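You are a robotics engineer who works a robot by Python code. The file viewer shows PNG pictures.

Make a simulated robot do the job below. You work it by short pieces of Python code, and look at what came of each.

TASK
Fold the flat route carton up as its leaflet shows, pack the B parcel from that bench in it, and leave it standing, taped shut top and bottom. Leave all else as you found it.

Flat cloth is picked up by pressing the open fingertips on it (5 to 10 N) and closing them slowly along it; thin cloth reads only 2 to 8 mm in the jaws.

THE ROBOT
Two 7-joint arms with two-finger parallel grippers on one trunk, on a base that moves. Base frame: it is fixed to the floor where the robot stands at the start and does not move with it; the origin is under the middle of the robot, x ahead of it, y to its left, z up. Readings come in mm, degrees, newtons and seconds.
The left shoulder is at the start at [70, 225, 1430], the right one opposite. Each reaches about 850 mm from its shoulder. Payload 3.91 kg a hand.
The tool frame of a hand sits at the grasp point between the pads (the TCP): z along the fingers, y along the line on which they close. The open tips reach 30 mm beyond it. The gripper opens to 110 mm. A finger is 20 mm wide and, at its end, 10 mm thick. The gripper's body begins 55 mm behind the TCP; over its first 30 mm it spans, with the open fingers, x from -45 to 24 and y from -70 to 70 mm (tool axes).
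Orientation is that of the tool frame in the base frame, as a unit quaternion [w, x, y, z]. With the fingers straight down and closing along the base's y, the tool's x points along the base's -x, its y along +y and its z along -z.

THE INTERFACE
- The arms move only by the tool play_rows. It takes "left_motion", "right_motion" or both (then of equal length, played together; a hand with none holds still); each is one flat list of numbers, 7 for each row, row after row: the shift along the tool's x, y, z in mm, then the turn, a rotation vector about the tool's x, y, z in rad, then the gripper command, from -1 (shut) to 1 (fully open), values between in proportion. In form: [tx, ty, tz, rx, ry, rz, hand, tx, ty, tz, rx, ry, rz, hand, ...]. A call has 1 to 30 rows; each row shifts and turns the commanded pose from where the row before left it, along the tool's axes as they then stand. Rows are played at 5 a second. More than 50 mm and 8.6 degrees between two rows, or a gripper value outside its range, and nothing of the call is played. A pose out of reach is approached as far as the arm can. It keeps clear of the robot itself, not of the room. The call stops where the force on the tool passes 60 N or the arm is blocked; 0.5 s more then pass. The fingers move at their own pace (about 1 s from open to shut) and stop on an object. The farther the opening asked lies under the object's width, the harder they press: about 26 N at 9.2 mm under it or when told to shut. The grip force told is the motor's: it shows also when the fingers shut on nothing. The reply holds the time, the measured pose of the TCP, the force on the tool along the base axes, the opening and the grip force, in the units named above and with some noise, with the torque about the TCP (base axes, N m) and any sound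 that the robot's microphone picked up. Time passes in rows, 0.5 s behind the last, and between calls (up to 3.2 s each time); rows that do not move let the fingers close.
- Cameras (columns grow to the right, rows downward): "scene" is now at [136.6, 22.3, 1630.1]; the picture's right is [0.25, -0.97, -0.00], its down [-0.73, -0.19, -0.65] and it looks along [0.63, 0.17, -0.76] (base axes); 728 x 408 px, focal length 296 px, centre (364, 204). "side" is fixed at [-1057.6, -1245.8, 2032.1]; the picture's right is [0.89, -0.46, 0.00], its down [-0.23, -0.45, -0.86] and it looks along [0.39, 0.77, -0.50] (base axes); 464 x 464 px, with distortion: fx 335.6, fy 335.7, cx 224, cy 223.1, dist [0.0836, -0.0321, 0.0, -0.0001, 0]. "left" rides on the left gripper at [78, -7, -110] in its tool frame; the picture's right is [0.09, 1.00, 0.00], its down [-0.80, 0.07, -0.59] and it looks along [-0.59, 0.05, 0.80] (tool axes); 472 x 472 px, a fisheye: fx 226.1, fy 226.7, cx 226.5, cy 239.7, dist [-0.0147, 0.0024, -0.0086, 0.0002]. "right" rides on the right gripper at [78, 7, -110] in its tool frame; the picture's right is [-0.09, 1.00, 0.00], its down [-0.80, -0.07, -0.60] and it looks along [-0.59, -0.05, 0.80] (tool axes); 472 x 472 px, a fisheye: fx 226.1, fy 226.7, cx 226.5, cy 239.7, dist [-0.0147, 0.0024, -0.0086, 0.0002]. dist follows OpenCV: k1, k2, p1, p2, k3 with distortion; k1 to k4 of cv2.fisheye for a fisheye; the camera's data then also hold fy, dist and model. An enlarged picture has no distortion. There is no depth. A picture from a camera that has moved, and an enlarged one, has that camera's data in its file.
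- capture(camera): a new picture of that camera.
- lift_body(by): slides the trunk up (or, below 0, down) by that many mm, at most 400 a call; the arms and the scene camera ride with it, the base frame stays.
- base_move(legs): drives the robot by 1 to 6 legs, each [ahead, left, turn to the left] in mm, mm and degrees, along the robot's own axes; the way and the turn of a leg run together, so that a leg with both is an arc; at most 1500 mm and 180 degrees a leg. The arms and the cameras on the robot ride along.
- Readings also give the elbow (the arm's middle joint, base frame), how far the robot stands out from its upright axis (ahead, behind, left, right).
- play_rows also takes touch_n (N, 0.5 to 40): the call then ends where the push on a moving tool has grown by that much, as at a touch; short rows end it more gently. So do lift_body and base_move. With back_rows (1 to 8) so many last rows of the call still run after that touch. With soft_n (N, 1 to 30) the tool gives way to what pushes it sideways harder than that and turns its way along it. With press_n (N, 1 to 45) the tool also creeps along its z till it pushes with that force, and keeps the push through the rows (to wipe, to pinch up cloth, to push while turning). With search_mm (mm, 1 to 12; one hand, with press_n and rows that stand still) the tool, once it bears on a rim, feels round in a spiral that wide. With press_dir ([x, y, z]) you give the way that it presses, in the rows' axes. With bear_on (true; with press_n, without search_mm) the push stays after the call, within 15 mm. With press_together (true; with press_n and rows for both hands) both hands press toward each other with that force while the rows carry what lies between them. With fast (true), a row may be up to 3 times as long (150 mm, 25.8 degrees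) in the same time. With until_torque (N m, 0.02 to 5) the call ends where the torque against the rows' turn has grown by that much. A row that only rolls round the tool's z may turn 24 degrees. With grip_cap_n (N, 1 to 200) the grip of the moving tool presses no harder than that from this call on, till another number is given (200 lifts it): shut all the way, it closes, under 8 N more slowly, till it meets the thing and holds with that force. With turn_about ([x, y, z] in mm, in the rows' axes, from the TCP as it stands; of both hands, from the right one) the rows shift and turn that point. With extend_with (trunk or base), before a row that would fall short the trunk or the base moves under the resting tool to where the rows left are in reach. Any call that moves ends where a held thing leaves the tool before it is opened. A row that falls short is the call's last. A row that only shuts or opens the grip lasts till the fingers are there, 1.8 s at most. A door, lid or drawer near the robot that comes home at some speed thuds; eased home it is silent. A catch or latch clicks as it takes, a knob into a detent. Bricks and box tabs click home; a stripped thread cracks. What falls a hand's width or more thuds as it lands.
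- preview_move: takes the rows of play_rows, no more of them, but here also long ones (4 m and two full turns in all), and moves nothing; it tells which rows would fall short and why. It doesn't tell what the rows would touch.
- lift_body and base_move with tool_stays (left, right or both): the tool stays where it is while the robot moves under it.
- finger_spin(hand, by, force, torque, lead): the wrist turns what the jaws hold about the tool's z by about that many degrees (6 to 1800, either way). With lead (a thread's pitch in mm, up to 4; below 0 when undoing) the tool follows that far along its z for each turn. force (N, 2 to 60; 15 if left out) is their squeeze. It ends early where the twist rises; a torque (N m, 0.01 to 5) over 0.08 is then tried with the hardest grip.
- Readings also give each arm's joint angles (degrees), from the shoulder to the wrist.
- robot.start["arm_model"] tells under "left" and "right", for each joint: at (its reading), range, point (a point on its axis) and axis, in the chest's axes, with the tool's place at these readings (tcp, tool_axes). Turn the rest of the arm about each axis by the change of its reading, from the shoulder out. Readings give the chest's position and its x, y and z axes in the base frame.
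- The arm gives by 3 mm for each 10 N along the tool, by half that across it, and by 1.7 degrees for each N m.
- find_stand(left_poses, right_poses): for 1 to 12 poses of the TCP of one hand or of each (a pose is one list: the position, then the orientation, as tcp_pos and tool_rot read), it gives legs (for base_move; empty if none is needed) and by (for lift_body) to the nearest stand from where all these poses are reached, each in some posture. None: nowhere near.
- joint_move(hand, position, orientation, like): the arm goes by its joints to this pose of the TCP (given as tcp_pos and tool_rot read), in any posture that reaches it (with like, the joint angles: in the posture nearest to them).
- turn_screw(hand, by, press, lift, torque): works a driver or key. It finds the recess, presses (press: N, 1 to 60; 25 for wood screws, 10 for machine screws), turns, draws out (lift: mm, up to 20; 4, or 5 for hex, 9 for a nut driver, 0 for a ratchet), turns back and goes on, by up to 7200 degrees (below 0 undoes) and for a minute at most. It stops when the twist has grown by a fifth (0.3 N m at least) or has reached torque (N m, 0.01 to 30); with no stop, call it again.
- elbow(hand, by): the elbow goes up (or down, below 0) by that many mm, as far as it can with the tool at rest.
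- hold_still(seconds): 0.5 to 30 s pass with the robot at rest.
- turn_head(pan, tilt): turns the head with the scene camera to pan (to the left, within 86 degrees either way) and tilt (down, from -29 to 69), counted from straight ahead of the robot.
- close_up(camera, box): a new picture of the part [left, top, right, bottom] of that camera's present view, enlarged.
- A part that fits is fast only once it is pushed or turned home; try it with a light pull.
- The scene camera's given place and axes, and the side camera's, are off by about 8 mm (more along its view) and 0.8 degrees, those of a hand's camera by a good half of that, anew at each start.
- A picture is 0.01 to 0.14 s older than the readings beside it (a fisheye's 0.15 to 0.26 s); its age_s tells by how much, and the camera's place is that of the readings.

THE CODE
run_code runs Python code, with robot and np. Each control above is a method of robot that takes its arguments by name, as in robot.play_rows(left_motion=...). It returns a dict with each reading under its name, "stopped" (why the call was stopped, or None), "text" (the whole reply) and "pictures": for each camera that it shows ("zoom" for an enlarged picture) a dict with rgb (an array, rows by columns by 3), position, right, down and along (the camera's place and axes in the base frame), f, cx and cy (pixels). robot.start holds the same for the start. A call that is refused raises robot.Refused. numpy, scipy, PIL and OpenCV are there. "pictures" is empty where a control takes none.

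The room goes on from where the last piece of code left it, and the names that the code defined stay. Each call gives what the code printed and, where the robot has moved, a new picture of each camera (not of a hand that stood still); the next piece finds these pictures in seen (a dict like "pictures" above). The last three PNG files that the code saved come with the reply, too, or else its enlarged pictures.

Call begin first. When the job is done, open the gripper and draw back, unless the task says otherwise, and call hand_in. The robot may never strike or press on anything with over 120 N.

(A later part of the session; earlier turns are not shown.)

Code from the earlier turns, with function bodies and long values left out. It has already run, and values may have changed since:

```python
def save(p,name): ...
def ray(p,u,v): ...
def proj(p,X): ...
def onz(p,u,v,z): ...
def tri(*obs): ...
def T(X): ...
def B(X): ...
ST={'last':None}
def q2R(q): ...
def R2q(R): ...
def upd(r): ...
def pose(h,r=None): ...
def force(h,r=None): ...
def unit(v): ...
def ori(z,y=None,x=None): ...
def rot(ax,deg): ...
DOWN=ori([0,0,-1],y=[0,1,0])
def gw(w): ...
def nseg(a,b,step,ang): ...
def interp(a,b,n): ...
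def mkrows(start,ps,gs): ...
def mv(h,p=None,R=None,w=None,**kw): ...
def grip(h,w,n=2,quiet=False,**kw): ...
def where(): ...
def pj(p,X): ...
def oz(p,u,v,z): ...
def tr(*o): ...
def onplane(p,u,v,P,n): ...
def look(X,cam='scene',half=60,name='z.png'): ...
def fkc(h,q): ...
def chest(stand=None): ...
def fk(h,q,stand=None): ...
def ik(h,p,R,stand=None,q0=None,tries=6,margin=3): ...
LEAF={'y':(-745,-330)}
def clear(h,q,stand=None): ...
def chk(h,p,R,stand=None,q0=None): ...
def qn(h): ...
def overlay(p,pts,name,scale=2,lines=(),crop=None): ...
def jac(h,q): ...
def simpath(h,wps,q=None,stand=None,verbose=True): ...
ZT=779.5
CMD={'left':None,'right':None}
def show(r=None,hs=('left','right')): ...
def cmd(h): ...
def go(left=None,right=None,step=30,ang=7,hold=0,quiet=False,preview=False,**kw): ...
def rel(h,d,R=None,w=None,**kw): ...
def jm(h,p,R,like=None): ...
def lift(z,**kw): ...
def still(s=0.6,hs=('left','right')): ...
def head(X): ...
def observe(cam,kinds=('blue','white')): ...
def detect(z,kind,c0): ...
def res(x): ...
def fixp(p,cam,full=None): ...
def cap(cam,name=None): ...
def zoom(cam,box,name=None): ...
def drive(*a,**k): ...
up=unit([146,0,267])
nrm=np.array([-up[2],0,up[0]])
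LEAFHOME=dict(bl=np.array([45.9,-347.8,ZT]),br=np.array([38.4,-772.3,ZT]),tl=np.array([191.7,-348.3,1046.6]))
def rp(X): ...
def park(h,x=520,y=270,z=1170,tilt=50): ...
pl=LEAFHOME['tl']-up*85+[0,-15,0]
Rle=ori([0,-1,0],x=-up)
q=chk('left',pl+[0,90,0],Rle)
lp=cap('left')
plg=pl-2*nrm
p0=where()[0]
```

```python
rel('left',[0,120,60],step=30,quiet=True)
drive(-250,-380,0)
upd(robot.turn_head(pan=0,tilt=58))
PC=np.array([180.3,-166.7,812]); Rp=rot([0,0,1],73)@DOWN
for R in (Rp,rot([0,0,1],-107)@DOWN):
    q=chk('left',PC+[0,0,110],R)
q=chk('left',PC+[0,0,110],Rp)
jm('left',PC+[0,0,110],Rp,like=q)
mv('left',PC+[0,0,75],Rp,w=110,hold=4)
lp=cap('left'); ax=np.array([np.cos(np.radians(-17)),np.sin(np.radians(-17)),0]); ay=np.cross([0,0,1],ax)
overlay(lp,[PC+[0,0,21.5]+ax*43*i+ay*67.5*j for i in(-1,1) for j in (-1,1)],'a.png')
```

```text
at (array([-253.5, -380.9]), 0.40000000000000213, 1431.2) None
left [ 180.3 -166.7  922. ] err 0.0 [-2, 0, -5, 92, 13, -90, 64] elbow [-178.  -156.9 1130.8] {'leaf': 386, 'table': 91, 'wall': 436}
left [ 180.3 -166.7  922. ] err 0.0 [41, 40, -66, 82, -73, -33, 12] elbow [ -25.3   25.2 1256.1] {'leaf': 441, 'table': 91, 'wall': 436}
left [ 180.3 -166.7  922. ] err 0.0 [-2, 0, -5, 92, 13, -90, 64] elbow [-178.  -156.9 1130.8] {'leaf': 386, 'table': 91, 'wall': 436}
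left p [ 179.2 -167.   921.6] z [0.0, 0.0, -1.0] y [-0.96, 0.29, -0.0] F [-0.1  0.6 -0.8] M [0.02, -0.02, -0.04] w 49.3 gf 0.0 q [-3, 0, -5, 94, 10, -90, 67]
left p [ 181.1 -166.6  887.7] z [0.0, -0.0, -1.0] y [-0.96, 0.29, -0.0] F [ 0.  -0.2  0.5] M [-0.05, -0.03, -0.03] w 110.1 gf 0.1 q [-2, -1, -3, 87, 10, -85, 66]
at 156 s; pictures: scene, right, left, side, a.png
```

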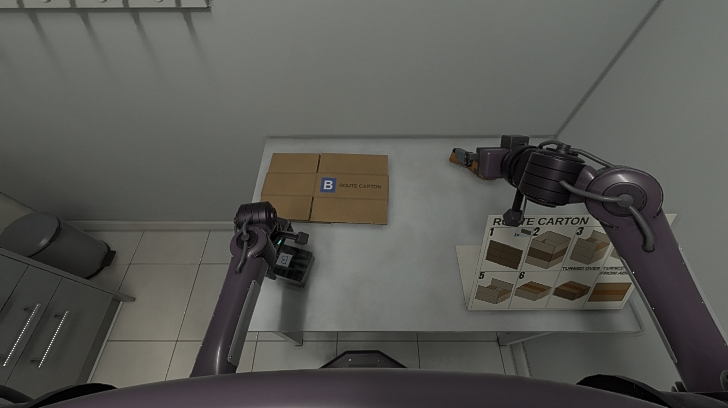

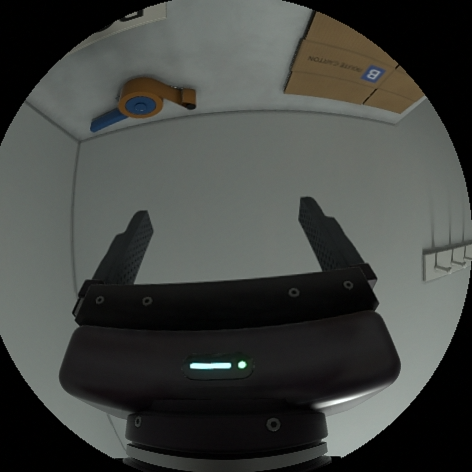

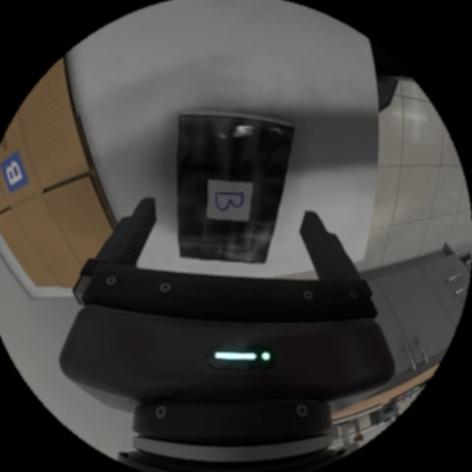

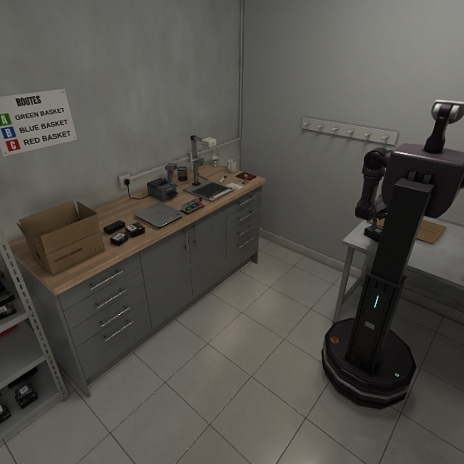

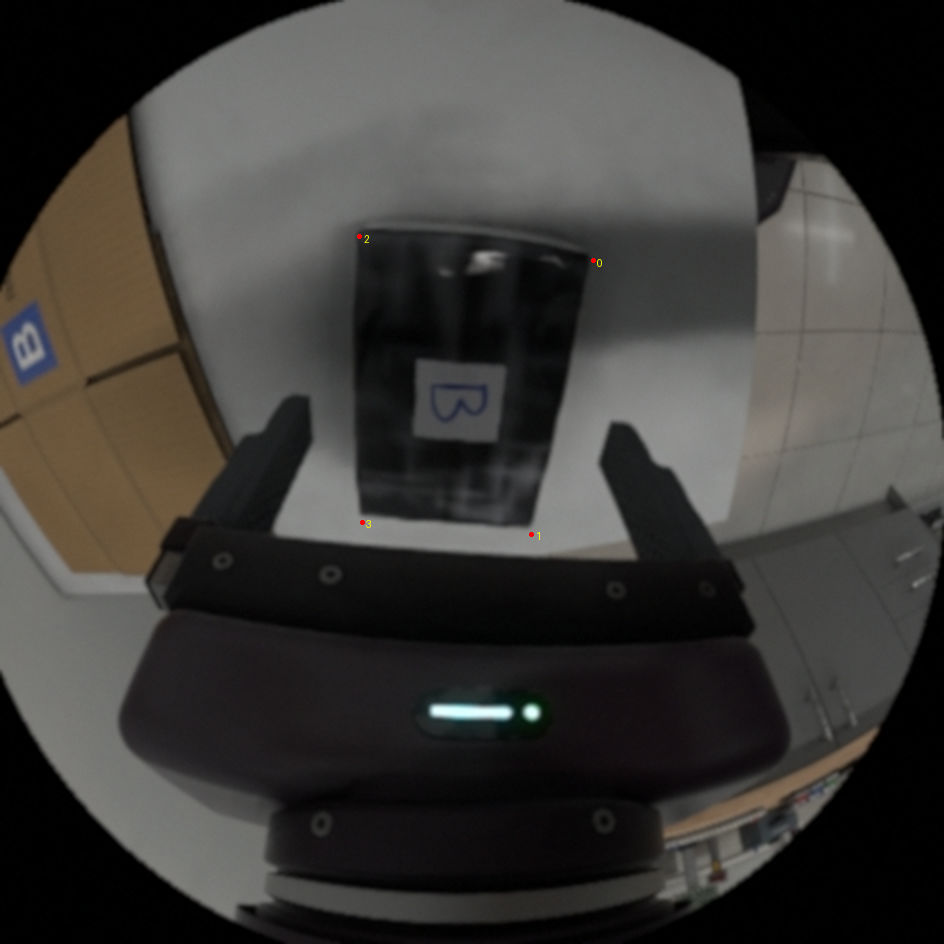

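```python
mv('left',[180,-168,822],Rp,step=15,hold=1,quiet=True)
grip('left',60,n=2)
rel('left',[0,0,80],step=20); still(1.0,hs=('left',))
upd(robot.elbow(hand='right',by=-35)); CMD['right']=None; print(ST['last']['stands out'])
drive(-130,-500,0)
Rp2=rot([0,0,1],0)@DOWN
simpath('left',[([380,-590,900],Rp2),([380,-590,822],Rp2)])
```

```text
left p [ 181.5 -168.2  822.9] z [-0.0, 0.0, -1.0] y [-0.96, 0.3, 0.0] F [-1.  -0.4  3. ] M [-0.1, -0.16, 0.03] w 91.8 gf 26.1 q [1, -4, 0, 73, 13, -74, 61]
left p [ 180.1 -168.8  902.5] z [-0.0, -0.0, -1.0] y [-0.96, 0.3, 0.0] F [ 0.9  0.4 -4.1] M [0.02, -0.02, 0.0] w 91.8 gf 26.4 q [-3, -1, -5, 90, 17, -87, 61]
left p [ 180.4 -168.8  902.2] z [-0.0, -0.0, -1.0] y [-0.96, 0.3, 0.0] F [ 0.9  0.3 -4. ] M [-0.02, -0.02, 0.03] w 91.8 gf 26.1 q [-3, -1, -5, 90, 17, -87, 61]
[550.0, 265.0, 280.0, 460.0]
at (array([-133.6, -503.2]), 0.10000000000000142, 1431.6) None
sim left err 27.3 q [36, -23, -27, 18, 0, -58, 35] elb [ 109.5 -401.8 1222.8] {'leaf': 95, 'table': 7, 'wall': 264} lim [65, 0, 118, 16, 68, 28, 112]
at 164 s; pictures: scene, right, left, side
```

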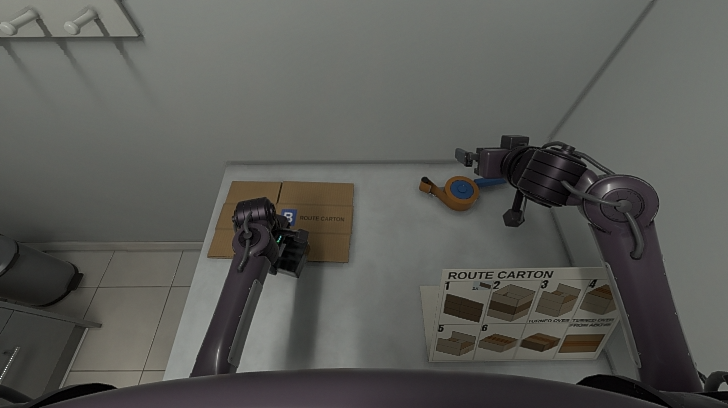

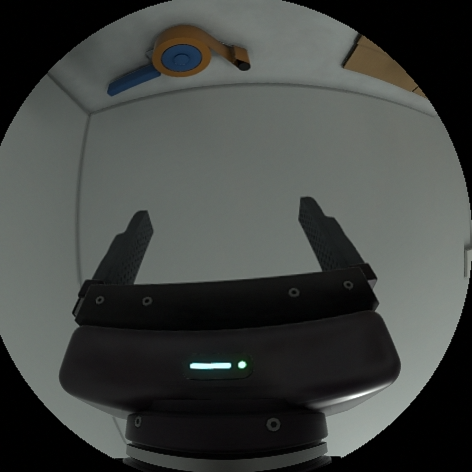

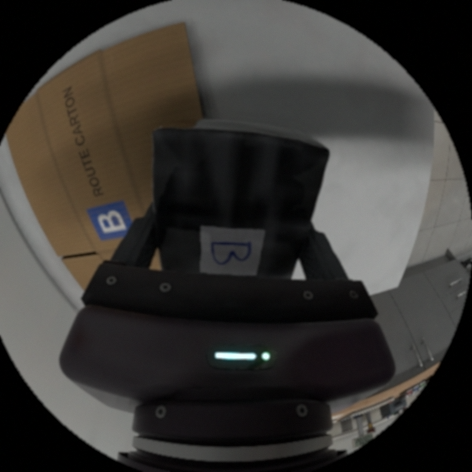

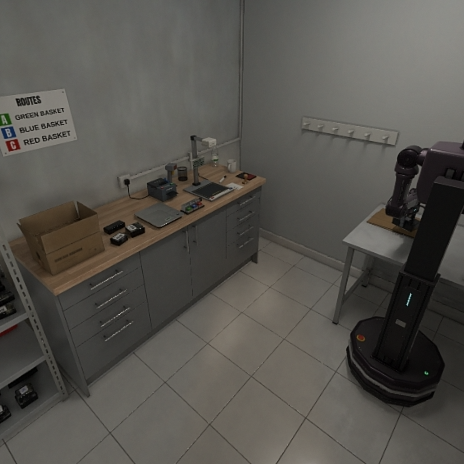

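```python
drive(-100,-580,0)
simpath('left',[([340,-580,900],Rp2),([340,-580,822],Rp2)])
r=mv('left',[340,-580,880],Rp2)
if not r['bad']:
    mv('left',[340,-580,832],Rp2,step=15,quiet=True)
    mv('left',[340,-580,815],Rp2,step=3,touch_n=3)
    still(hs=('left',))
```

```text
at (array([ -97.9, -581.3]), -0.09999999999999787, 1432.4) None
sim left err 0.0 q [14, -7, -31, 55, -6, -71, 37] elb [  58.5 -402.2 1149.5] {'leaf': 75, 'table': -7, 'wall': 286} lim [64, 16, 116, 53, 69, 28, 113]
left p [ 340.5 -580.5  881.2] z [0.0, 0.0, -1.0] y [0.0, 1.0, 0.0] F [ 0.7 -0.2 -3.8] M [0.04, -0.01, -0.02] w 91.8 gf 25.9 q [10, -5, -31, 71, -5, -82, 37]
left p [ 341.4 -581.1  823.4] z [-0.0, 0.0, -1.0] y [0.0, 1.0, 0.0] F [ 1.   0.3 -2.9] M [0.04, -0.02, 0.03] w 91.8 gf 25.8 q [13, -6, -32, 57, -4, -72, 36]
   !! ["stopped in row 6 (left hand): the force on the tool changed by as much as was asked; the commanded pose now lies on the row's line, as far along as the tool got"]
left p [ 340.3 -580.2  822.7] z [-0.0, 0.0, -1.0] y [0.0, 1.0, 0.0] F [ 0.6  0.3 -3.8] M [-0.01, 0.0, 0.02] w 91.8 gf 26.0 q [13, -7, -32, 57, -4, -72, 36]
at 173 s; pictures: scene, right, left, side
```

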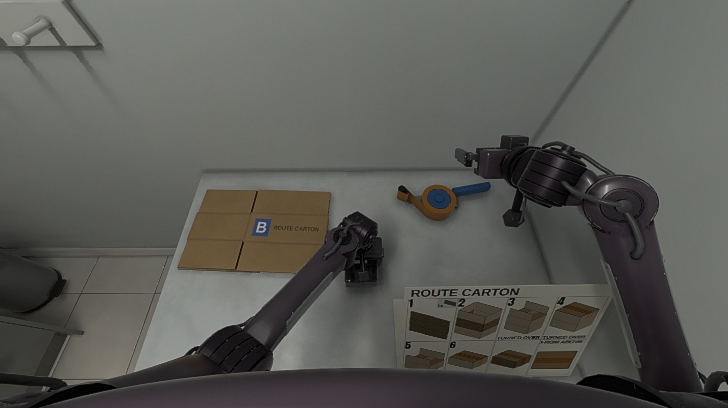

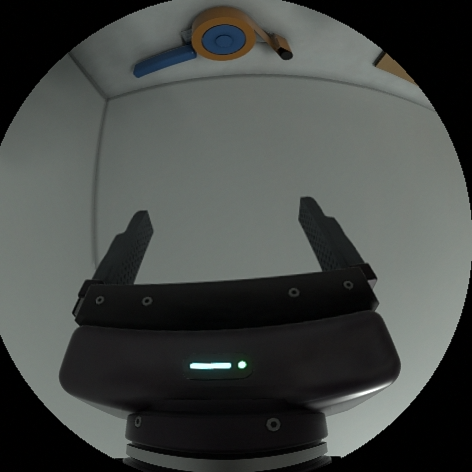

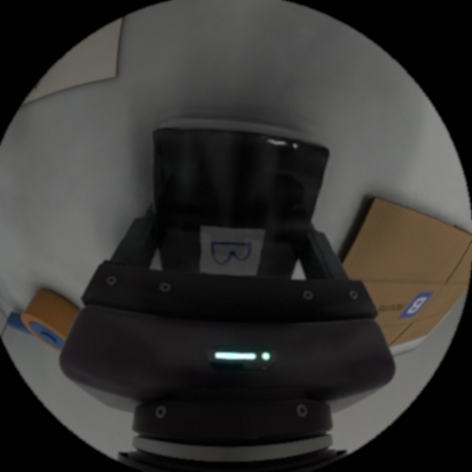

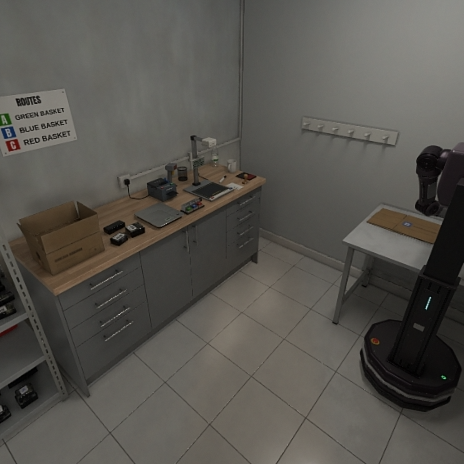

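```python
rel('left',[0,0,-1.5],step=2,quiet=True)
grip('left',110,n=2,quiet=True)
rel('left',[0,0,90],step=20,quiet=True)
Rh=rot([0,1,0],-25)@DOWN
mv('left',[380,-430,1040],rot([0,1,0],-40)@DOWN)
drive(-75,-385,0)
park('right',x=540,y=200,z=1250,tilt=70)
print(ST['last']['stands out'])
st=(-75,-385,0,1280)
print(clear('right',qn('right'),st))
q=chk('left',[625,-270,815],Rh,st)
```

```text
left p [ 379.5 -429.5 1040.4] z [0.64, -0.0, -0.77] y [-0.0, 1.0, -0.01] F [-1.1 -0.1  0.5] M [-0.01, 0.0, 0.03] w 109.7 gf 0.1 q [-3, 33, -34, 117, 6, -65, 41]
at (array([ -76.6, -386.6]), -0.5, 1431.5) None
right p [ 463.  -591.1 1251.2] z [0.94, -0.01, -0.34] y [0.01, 1.0, -0.0] F [-0.1 -0.7 -0.6] M [-0.04, 0.01, -0.02] w 109.6 gf 0.0 q [15, 60, -38, 132, 12, -59, 57]
[569.0, 265.0, 457.0, 558.0]
{'leaf': 37, 'table': 238, 'wall': 174}
left [ 625. -270.  815.] err 0.0 [44, 0, -25, 38, -13, -54, 35] elbow [ 212.2 -169.  1076.9] {'leaf': 423, 'table': -13, 'wall': 48}
at 182 s; pictures: scene, right, left, side
```

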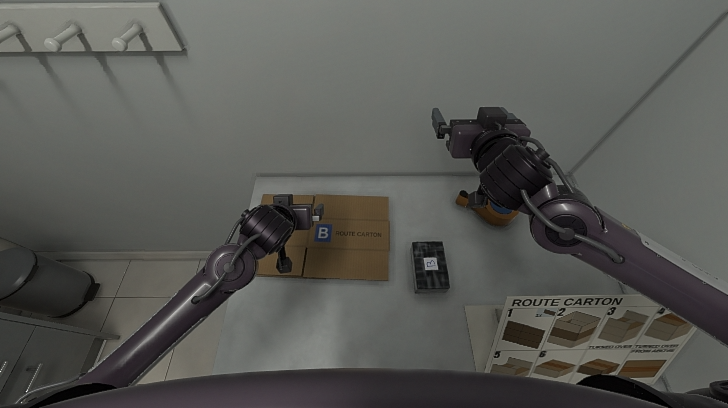

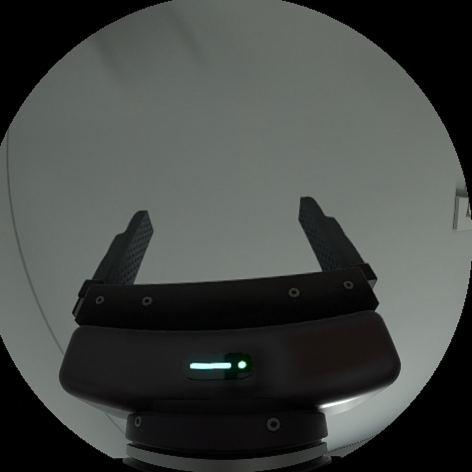

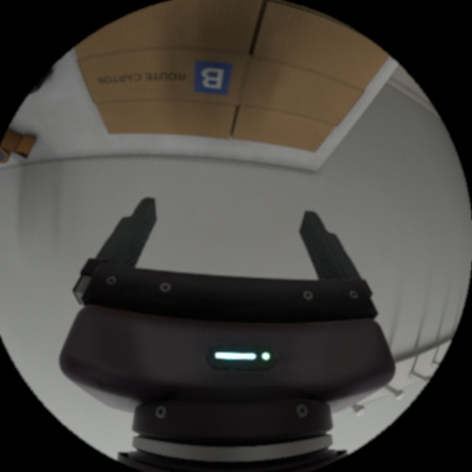

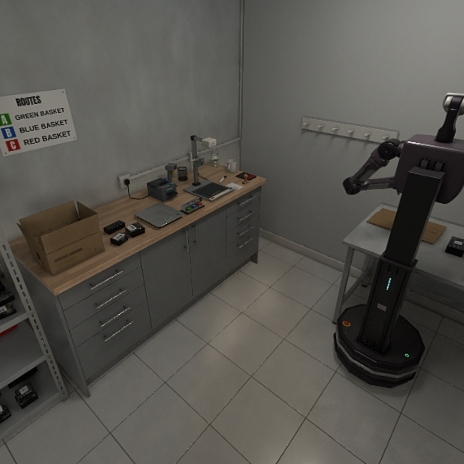

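```python
lift(1310); print(clear('right',qn('right')))
Rh=rot([0,0,1],-1)@rot([0,1,0],-25)@DOWN
simpath('left',[([625,-270,850],Rh),([625,-270,815],Rh)])
r=mv('left',[625,-270,850],Rh,hold=1)
if not r['bad']:
    mv('left',[625,-270,800],Rh,step=3,touch_n=3)
    still(hs=('left',))
```

```text
at (array([ -76.6, -386.6]), -0.5, 1309.7) None
{'leaf': 69, 'table': 270, 'wall': 170}
sim left err 0.1 q [46, -2, -23, 28, -10, -48, 30] elb [ 219.8 -183.  1115.7] {'leaf': 372, 'table': -13, 'wall': 48} lim [65, 21, 116, 26, 71, 49, 131]
left p [ 625.2 -271.   851.6] z [0.42, -0.01, -0.91] y [0.02, 1.0, 0.0] F [ 0.   0.1 -0.4] M [0.04, -0.02, -0.02] w 109.7 gf 0.1 q [40, 0, -22, 45, -12, -58, 31]
left p [ 627.7 -270.8  810.6] z [0.42, -0.01, -0.91] y [0.02, 1.0, 0.0] F [ 0.3 -0.2  0.2] M [-0.07, -0.03, 0.01] w 109.9 gf 0.7 q [44, -2, -24, 32, -9, -49, 29]
   !! ["stopped in row 15 (left hand): the force on the tool changed by as much as was asked; the commanded pose now lies on the row's line, as far along as the tool got"]
left p [ 626.9 -271.   811.5] z [0.42, -0.01, -0.91] y [0.02, 1.0, 0.0] F [ 0.4 -0.3  1.5] M [-0.09, 0.03, 0.01] w 110.0 gf 0.2 q [44, -2, -23, 32, -9, -49, 29]
at 191 s; pictures: scene, right, left, side
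```

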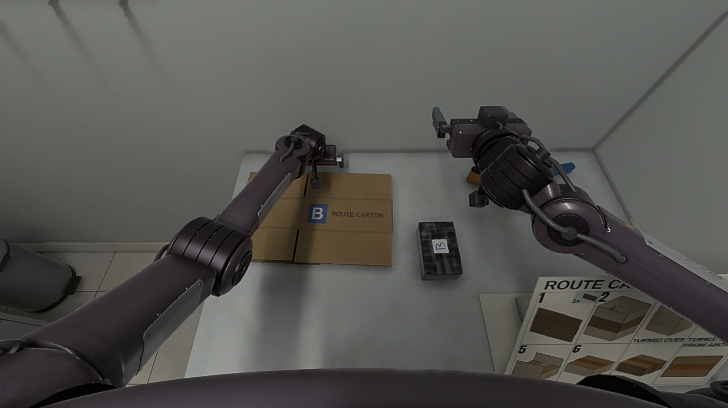

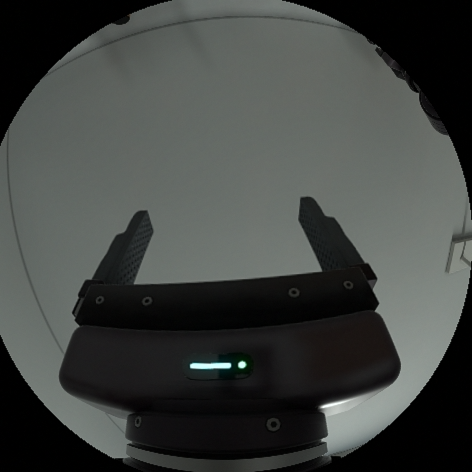

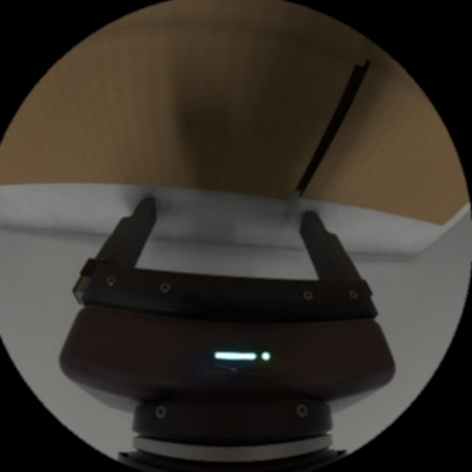

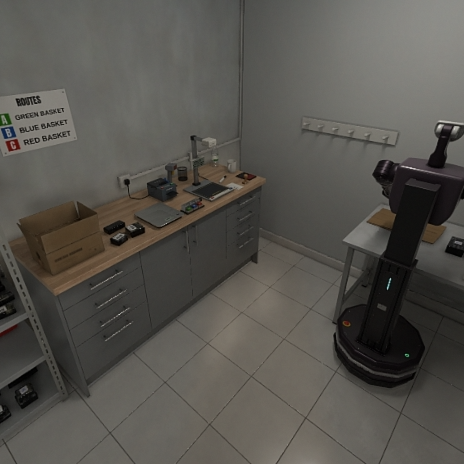

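```python
Rh0=rot([0,0,1],1.0)@rot([0,1,0],-25)@DOWN
simpath('left',[([450,-270,813.5],Rh0)])
go(left=[([626,-270,813.5],Rh),([590,-270,813.5],Rh),([450,-270,813.5],Rh0)],step=10,hold=2)
```

```text
sim left err 0.1 q [8, 13, -28, 86, -5, -66, 37] elb [  50.8 -107.4 1019.9] {'leaf': 373, 'table': -15, 'wall': 72} lim [74, 23, 119, 41, 75, 49, 135]
left p [ 448.2 -269.2  812.2] z [0.42, 0.01, -0.91] y [-0.01, 1.0, 0.0] F [-0.3 -0.4 -0.7] M [-0.01, 0.02, 0.01] w 109.7 gf 0.1 q [7, 13, -29, 88, -3, -66, 36]
at 196 s; pictures: scene, left, side
```

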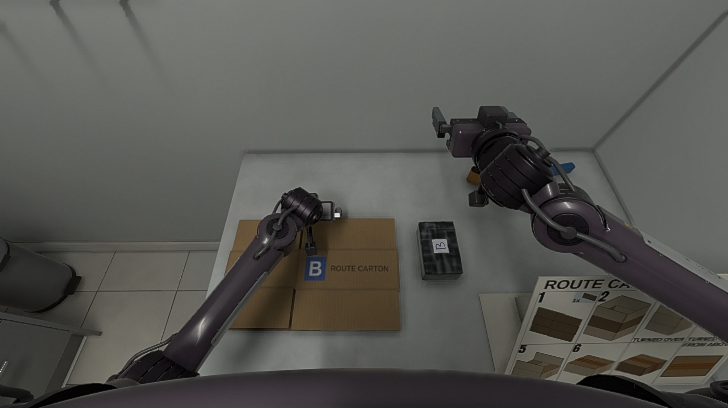

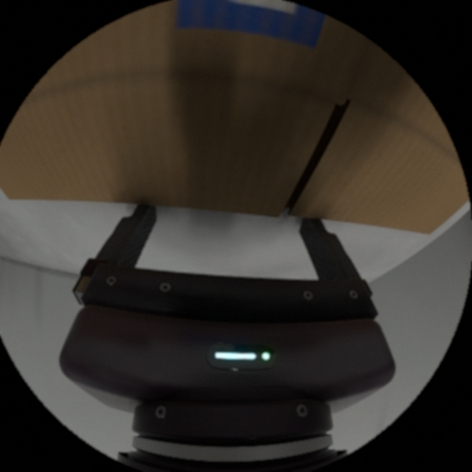

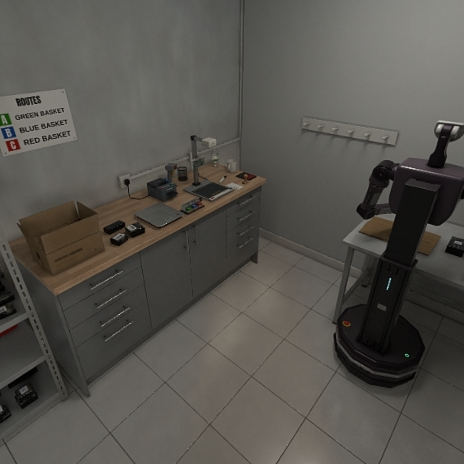

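```python
p0=where()[0]
drive(p0[0]-215,p0[1],touch_n=10); still(hs=('left',))
p,R=cmd('left')
mv('left',[226,p[1],813],Rh0,step=5,quiet=True)
go(left=[([240,p[1],815],None),([245,p[1],900],None)],step=15)
drive(-520,-250,0)
head([0,-260,790])
s2=cap('scene'); Zc9=look([70,-260,790],half=120,name='a.png')
```

```text
at (array([-290.9, -384.3]), -0.1999999999999993, 1307.4) None
left p [ 234.2 -270.4  812.3] z [0.42, 0.0, -0.91] y [-0.01, 1.0, -0.0] F [-0.6 -1.3  0.6] M [0.01, 0.02, -0.01] w 109.7 gf 0.1 q [7, 13, -29, 88, -3, -66, 36]
left p [ 244.4 -269.2  900.7] z [0.43, 0.01, -0.9] y [-0.02, 1.0, -0.0] F [-0.3  0.3  0. ] M [0.01, -0.02, -0.05] w 109.7 gf 0.1 q [8, 10, -23, 99, -8, -79, 33]
at (array([-518.4, -247.7]), -0.1999999999999993, 1309.9) None
at 211 s; pictures: scene, right, left, side, a.png
```

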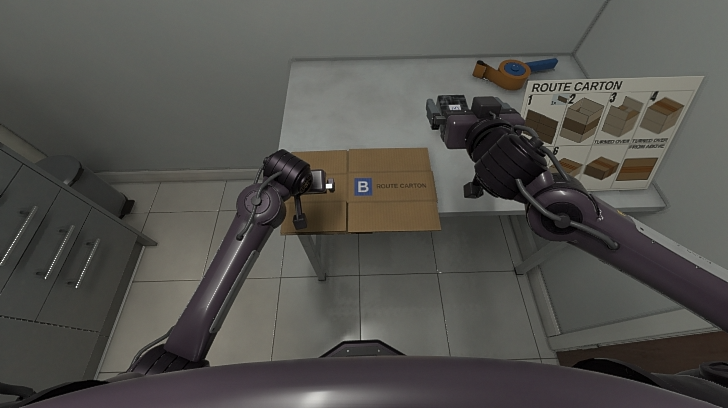

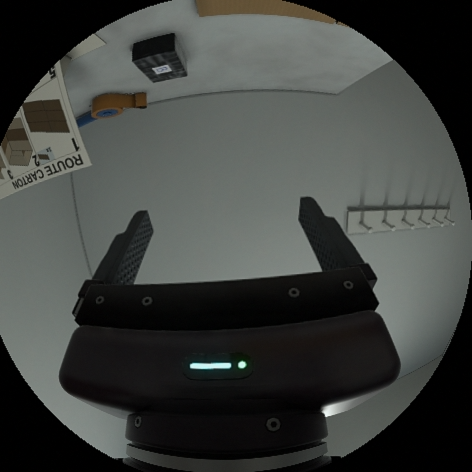

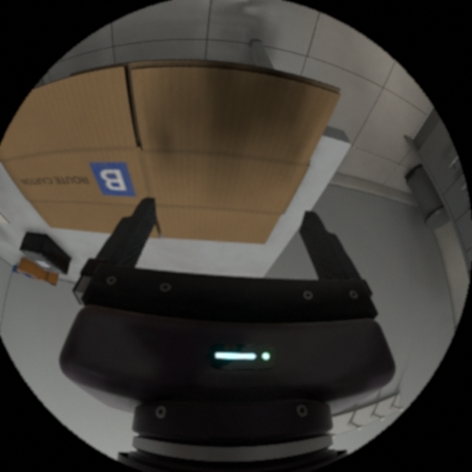

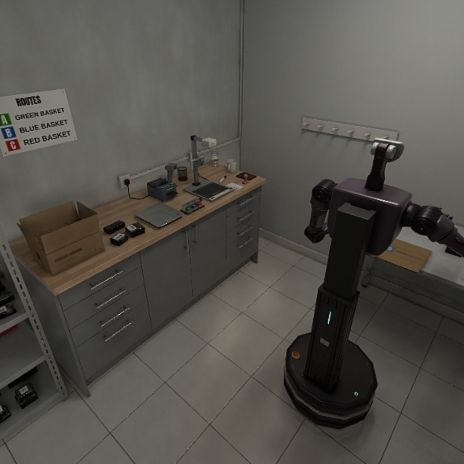

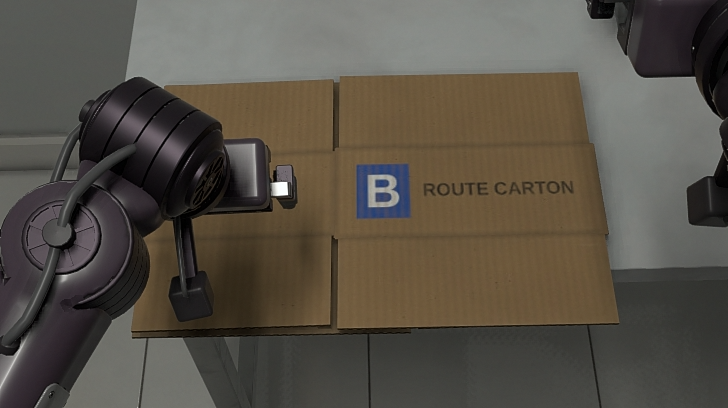

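```python
print('top',[oz(Zc9,u,v,z) for u,v,z in((338,328,793),(619,323,793),(331,324,793),(132,330,786),(341,76,793),(578,72,793))],'bottom',oz(Zc9,132,338,780),oz(Zc9,410,333,780),'table edge',oz(Zc9,700,268,ZT))
mv('left',[-20,0,950],rot([0,1,0],-45)@DOWN,quiet=True)
drive(-620,-230,0)
RR=ori([1,0,0],x=[0,-1,0]); RL=ori([1,0,0],x=[0,1,0])
st=(-620,-230,0,1250)
for p in ([-130,-350,810],[-35,-350,792],[-35,-172,960],[-35,-83,935]): chk('right',p,RR,st)
chk('left',[-35,-110,781],RL,st)
```

```text
top [array([ -56.7, -232.3,  793. ]), array([ -62.3, -475. ,  793. ]), array([ -52.6, -226.3,  793. ]), array([-47.6, -53. , 786. ]), array([ 226.3, -239.8,  793. ]), array([ 221.1, -482.5,  793. ])] bottom [-52.5 -52.  780. ] [ -58.1 -294.7  780. ] table edge [  -4.3 -562.6  779.5]
at (array([-621.6, -233.2]), -0.1999999999999993, 1310.2) None
right [-130. -350.  810.] err 0.0 [-15, 6, -29, 85, 31, 19, -81] elbow [-614.1 -476.3  956.4] {'leaf': 330, 'table': 100, 'wall': 563}
right [ -35. -350.  792.] err 0.0 [2, 1, -26, 65, 28, 21, -78] elbow [-524.4 -451.   951.1] {'leaf': 271, 'table': 5, 'wall': 584}
right [ -35. -172.  960.] err 0.0 [28, 0, -73, 73, 66, -22, -73] elbow [-409.3 -436.4  987.4] {'leaf': 447, 'table': 122, 'wall': 584}
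right [-35. -83. 935.] err 56.6 [46, 0, -100, 67, 67, -44, -50] elbow [-339.7 -435.9 1040.2] {'leaf': 444, 'table': 119, 'wall': 584}
left [ -35. -110.  781.] err 0.0 [3, 0, -25, 61, 27, 23, -77] elbow [-519.6  -14.1  951.9] {'leaf': 529, 'table': 5, 'wall': 700}
at 215 s; pictures: scene, right, left, side
```

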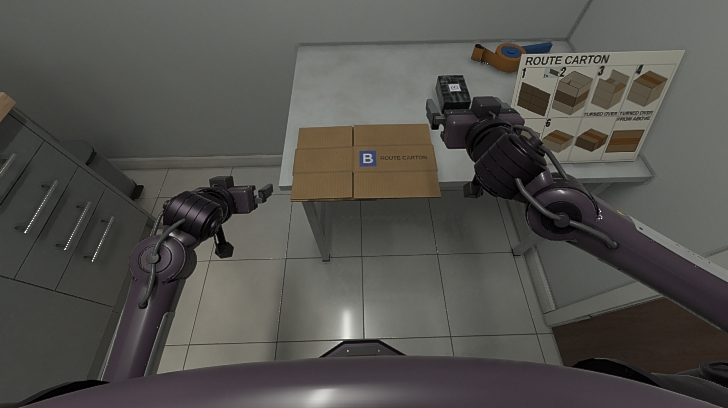

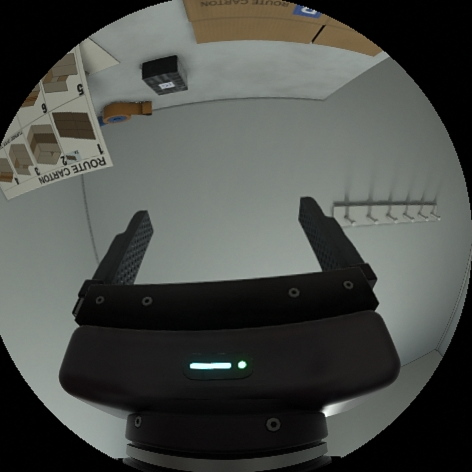

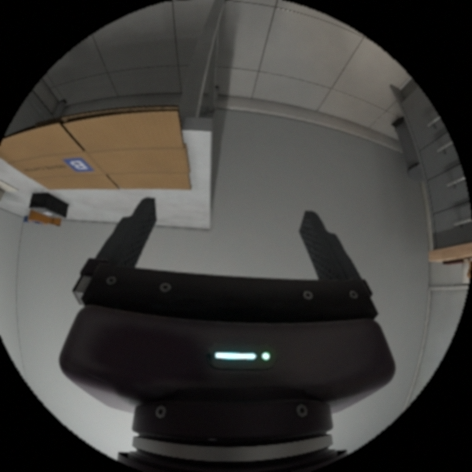

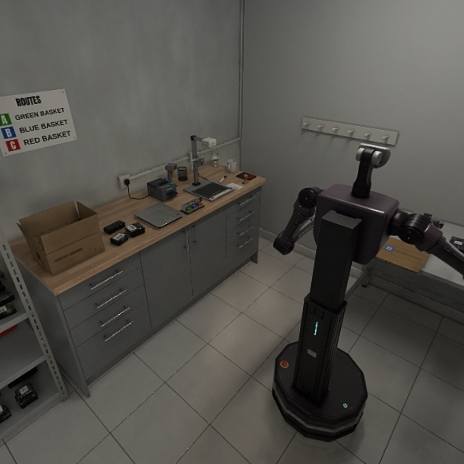

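```python
drive(-600,-150,0)
lift(1270)
q=chk('right',[-150,-340,880],RR)
jm('right',[-150,-340,880],RR,like=q)
mv('right',[-105,-340,795],RR,w=40,hold=4)
head([-30,-260,800])
e1=look([-55,-320,790],'right',half=50,name='a.png')
```

```text
at (array([-596.8, -151.1]), -0.1999999999999993, 1308.3) None
at (array([-596.8, -151.2]), -0.1999999999999993, 1272.2) None
right [-150. -340.  880.] err 0.0 [-28, 15, -22, 103, 27, 15, -80] elbow [-652.6 -448.1 1006.5] {'leaf': 356, 'table': 141, 'wall': 591}
right p [-150.5 -340.4  880.2] z [1.0, 0.0, -0.0] y [-0.0, -0.0, -1.0] F [0.  0.1 1.5] M [-0.03, 0.03, -0.02] w 109.6 gf 0.0 q [-29, 16, -22, 104, 28, 15, -79]
right p [-103.  -340.6  794.9] z [1.0, -0.0, -0.0] y [-0.0, -0.0, -1.0] F [ 1.1  1.  -0.8] M [-0.03, 0.0, -0.01] w 40.4 gf 0.0 q [-15, 10, -22, 79, 26, 25, -75]
at 225 s; pictures: scene, right, left, side, a.png
```

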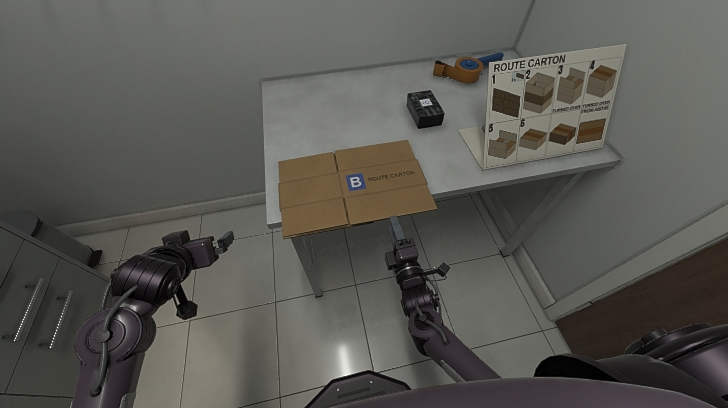

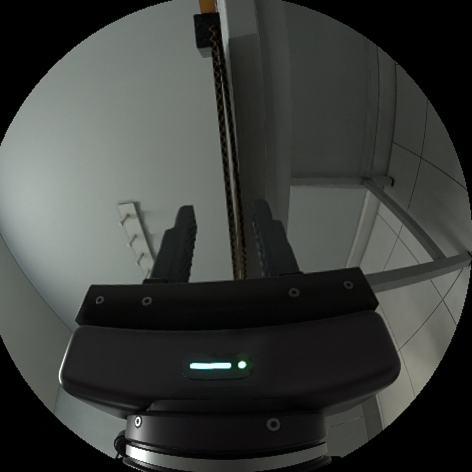

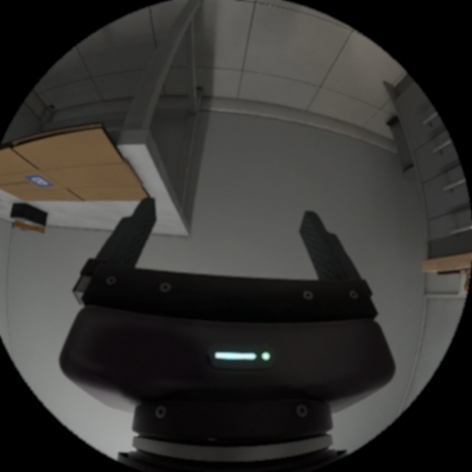

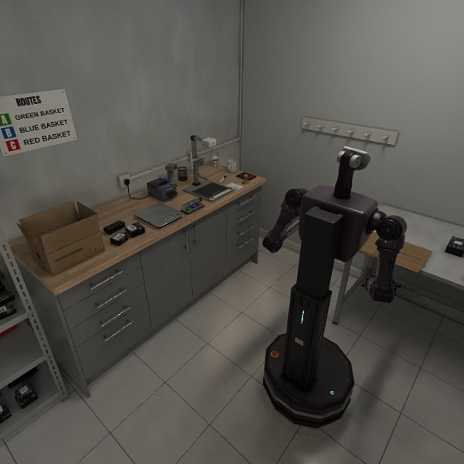

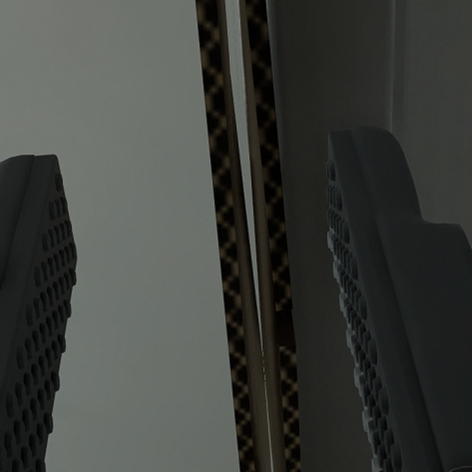

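```python
print([onplane(e1,u,v,[-59,0,0],[1,0,0]) for u,v in((208,130),(230,130))],[onplane(e1,u,v,[-55,0,0],[1,0,0]) for u,v in((254,130),(278,130))])
p,R=pose('right'); print('finger corner',onplane(e1,329,132,p+[30,0,0],[1,0,0]),onplane(e1,56,155,p+[30,0,0],[1,0,0]),p)
CMD['right']=None
go(right=[([-100,-340,806],RR),([-84,-340,806],RR)],step=4,hold=3)
e2=look([-55,-340,790],'right',half=45,name='a.png')
e2s=look([-55,-340,790],'scene',half=61,name='b.png')
```

```text
[array([ -59. , -345.9,  792.7]), array([ -59. , -345.5,  789. ])] [array([ -55. , -343.1,  784.9]), array([ -55. , -342.8,  780.8])]
finger corner [ -72.9 -350.8  773.8] [ -72.9 -350.7  816.1] [-102.9 -340.5  794.9]
right p [ -85.2 -339.2  805.7] z [1.0, -0.0, 0.0] y [0.0, 0.01, -1.0] F [0.1 0.4 0.1] M [0.03, -0.0, -0.01] w 40.4 gf 0.0 q [-13, 10, -22, 80, 25, 23, -75]
at 228 s; pictures: scene, right, side, a.png, b.png
```

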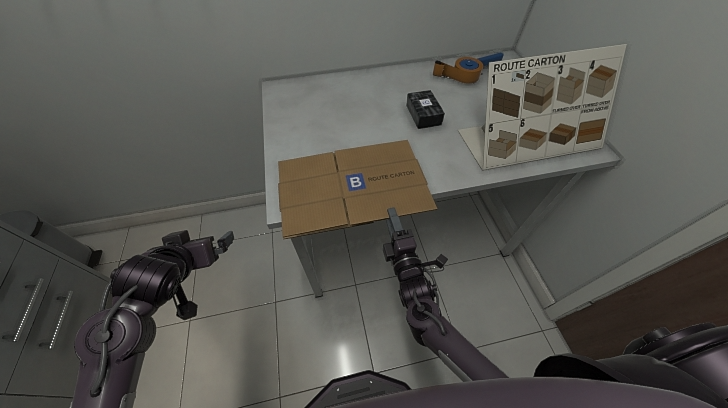

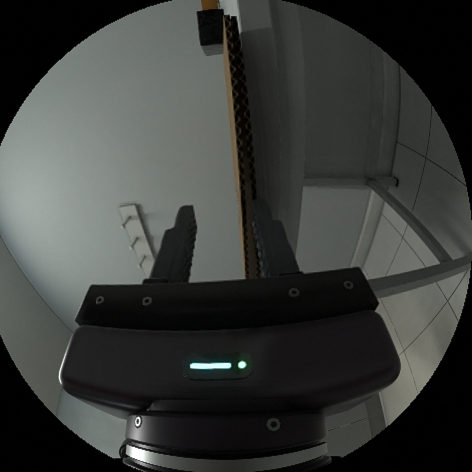

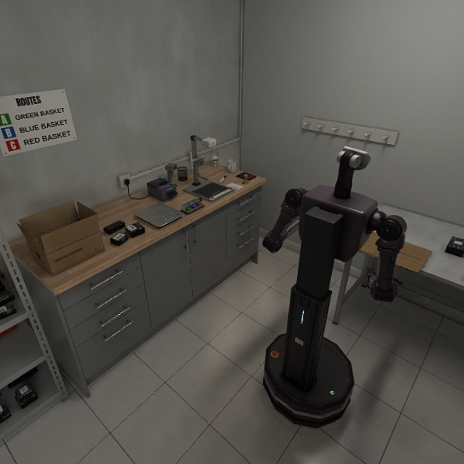

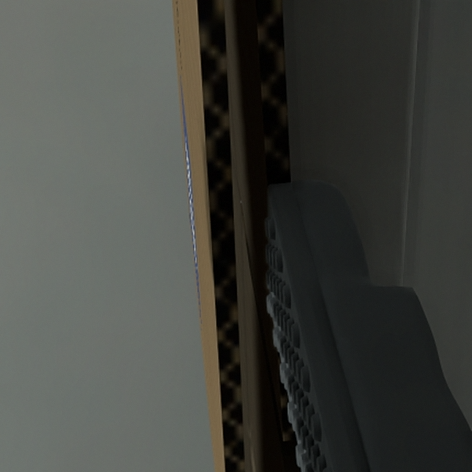

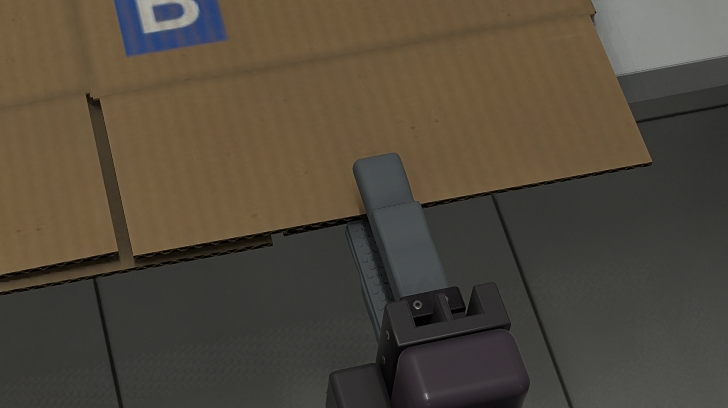

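```python
go(right=[([-83,-340,808],RR),([-82,-340,820],RR)],step=2.5,hold=3)
e2=look([-55,-340,797],'right',half=45,name='a.png')
e2s=look([-55,-340,790],'scene',half=61,name='b.png')
```

```text
right p [ -83.  -341.6  820.4] z [1.0, -0.0, 0.0] y [0.0, 0.01, -1.0] F [0.3 0.3 0.5] M [0.01, 0.02, -0.01] w 40.2 gf 0.2 q [-14, 11, -22, 83, 25, 20, -75]
at 230 s; pictures: scene, right, side, a.png, b.png
```

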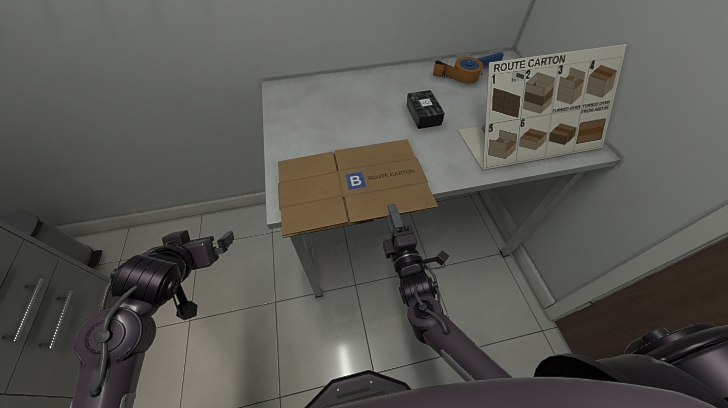

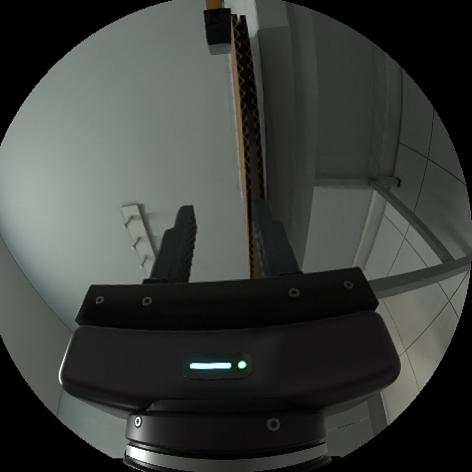

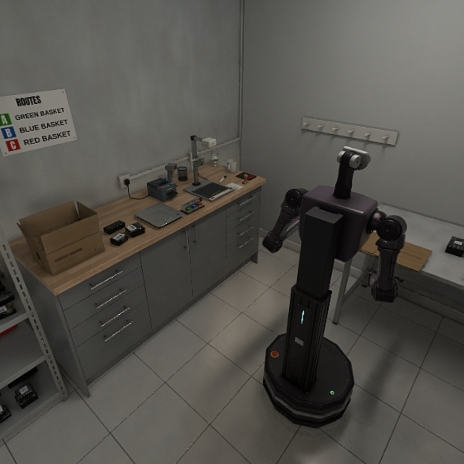

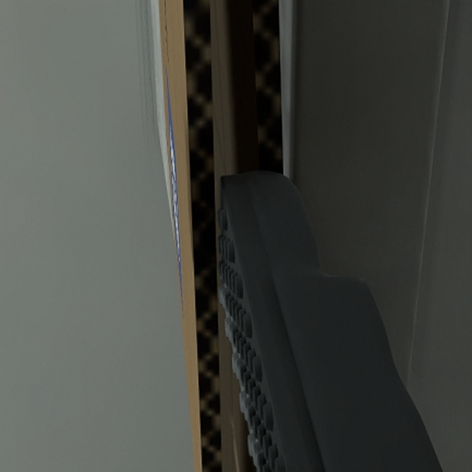

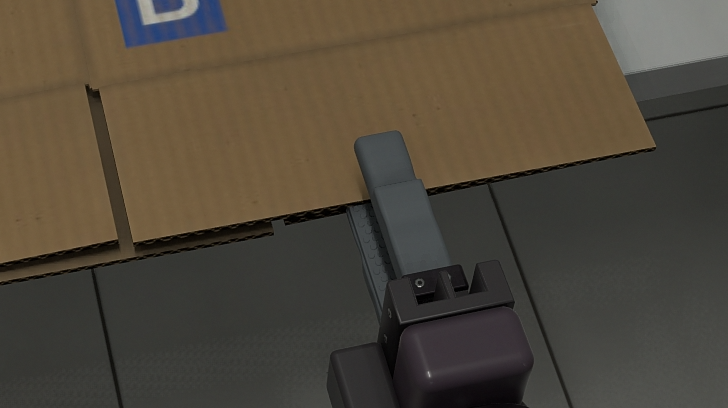

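```python
mv('right',[-82,-340,812],RR,step=3,quiet=True)
grip('right',22,n=2,quiet=True)
mv('right',[-82,-340,803],RR,step=3,quiet=True)
grip('right',0,n=3)
e2=look([-55,-340,797],'right',half=45,name='a.png')
q=chk('left',[-150,-130,880],RL)
```

```text
right p [ -81.3 -338.7  804.7] z [1.0, -0.0, -0.0] y [-0.0, 0.0, -1.0] F [-0.4 -0.  -0.4] M [-0.08, 0.02, -0.02] w 2.5 gf 26.1 q [-12, 10, -22, 79, 25, 23, -75]
left [-150. -130.  880.] err 0.0 [-18, 0, -41, 91, 41, 17, -91] elbow [-609.7   60.   982.4] {'leaf': 546, 'table': 141, 'wall': 814}
at 234 s; pictures: scene, right, side, a.png
```

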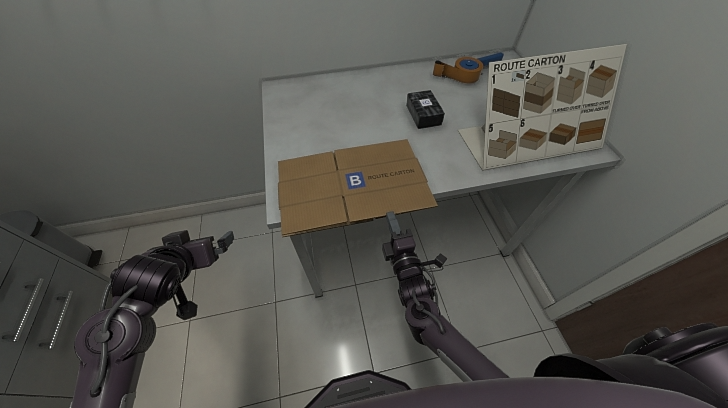

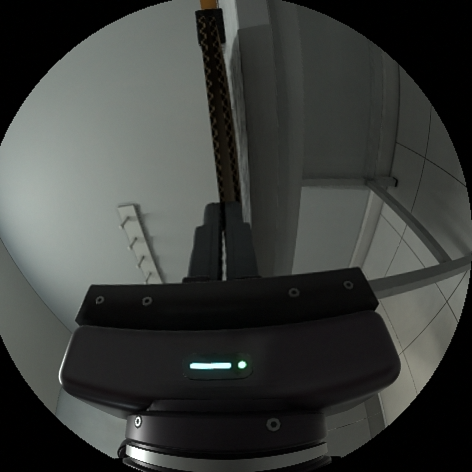

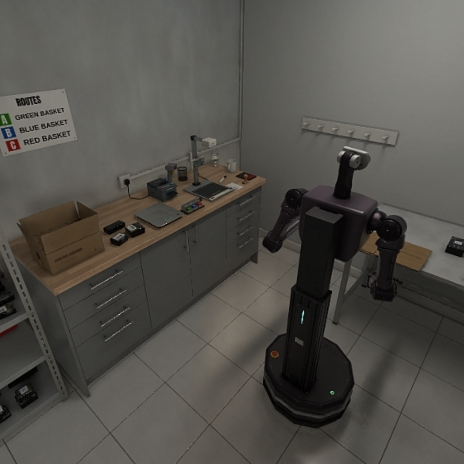

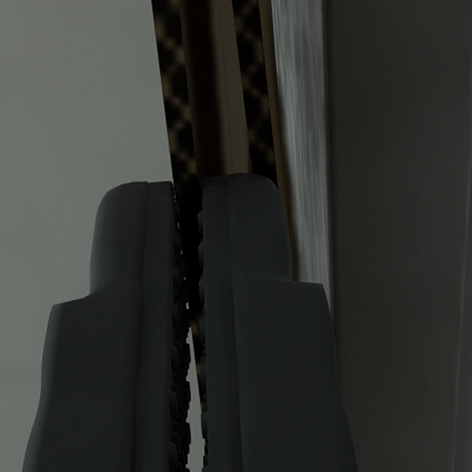

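```python
jm('left',[-150,-130,880],RL,like=q)
mv('left',[-100,-160,785],RL,w=40,hold=4)
e3=look([-52,-160,790],'left',half=45,name='a.png')
e3s=look([-55,-200,790],'scene',half=61,name='b.png')
```

```text
left p [-149.3 -129.9  880.4] z [1.0, -0.0, -0.0] y [0.0, -0.0, 1.0] F [-0.5  0.5  0.5] M [-0.01, -0.01, -0.01] w 109.7 gf 0.0 q [-18, 1, -43, 92, 43, 17, -90]
left p [-100.  -158.   784.4] z [1.0, -0.0, 0.0] y [-0.0, -0.0, 1.0] F [ 0.4 -0.4  0.1] M [-0.01, 0.03, -0.02] w 40.3 gf 0.1 q [6, -7, -58, 47, 62, 16, -60]
at 241 s; pictures: scene, left, side, a.png, b.png
```

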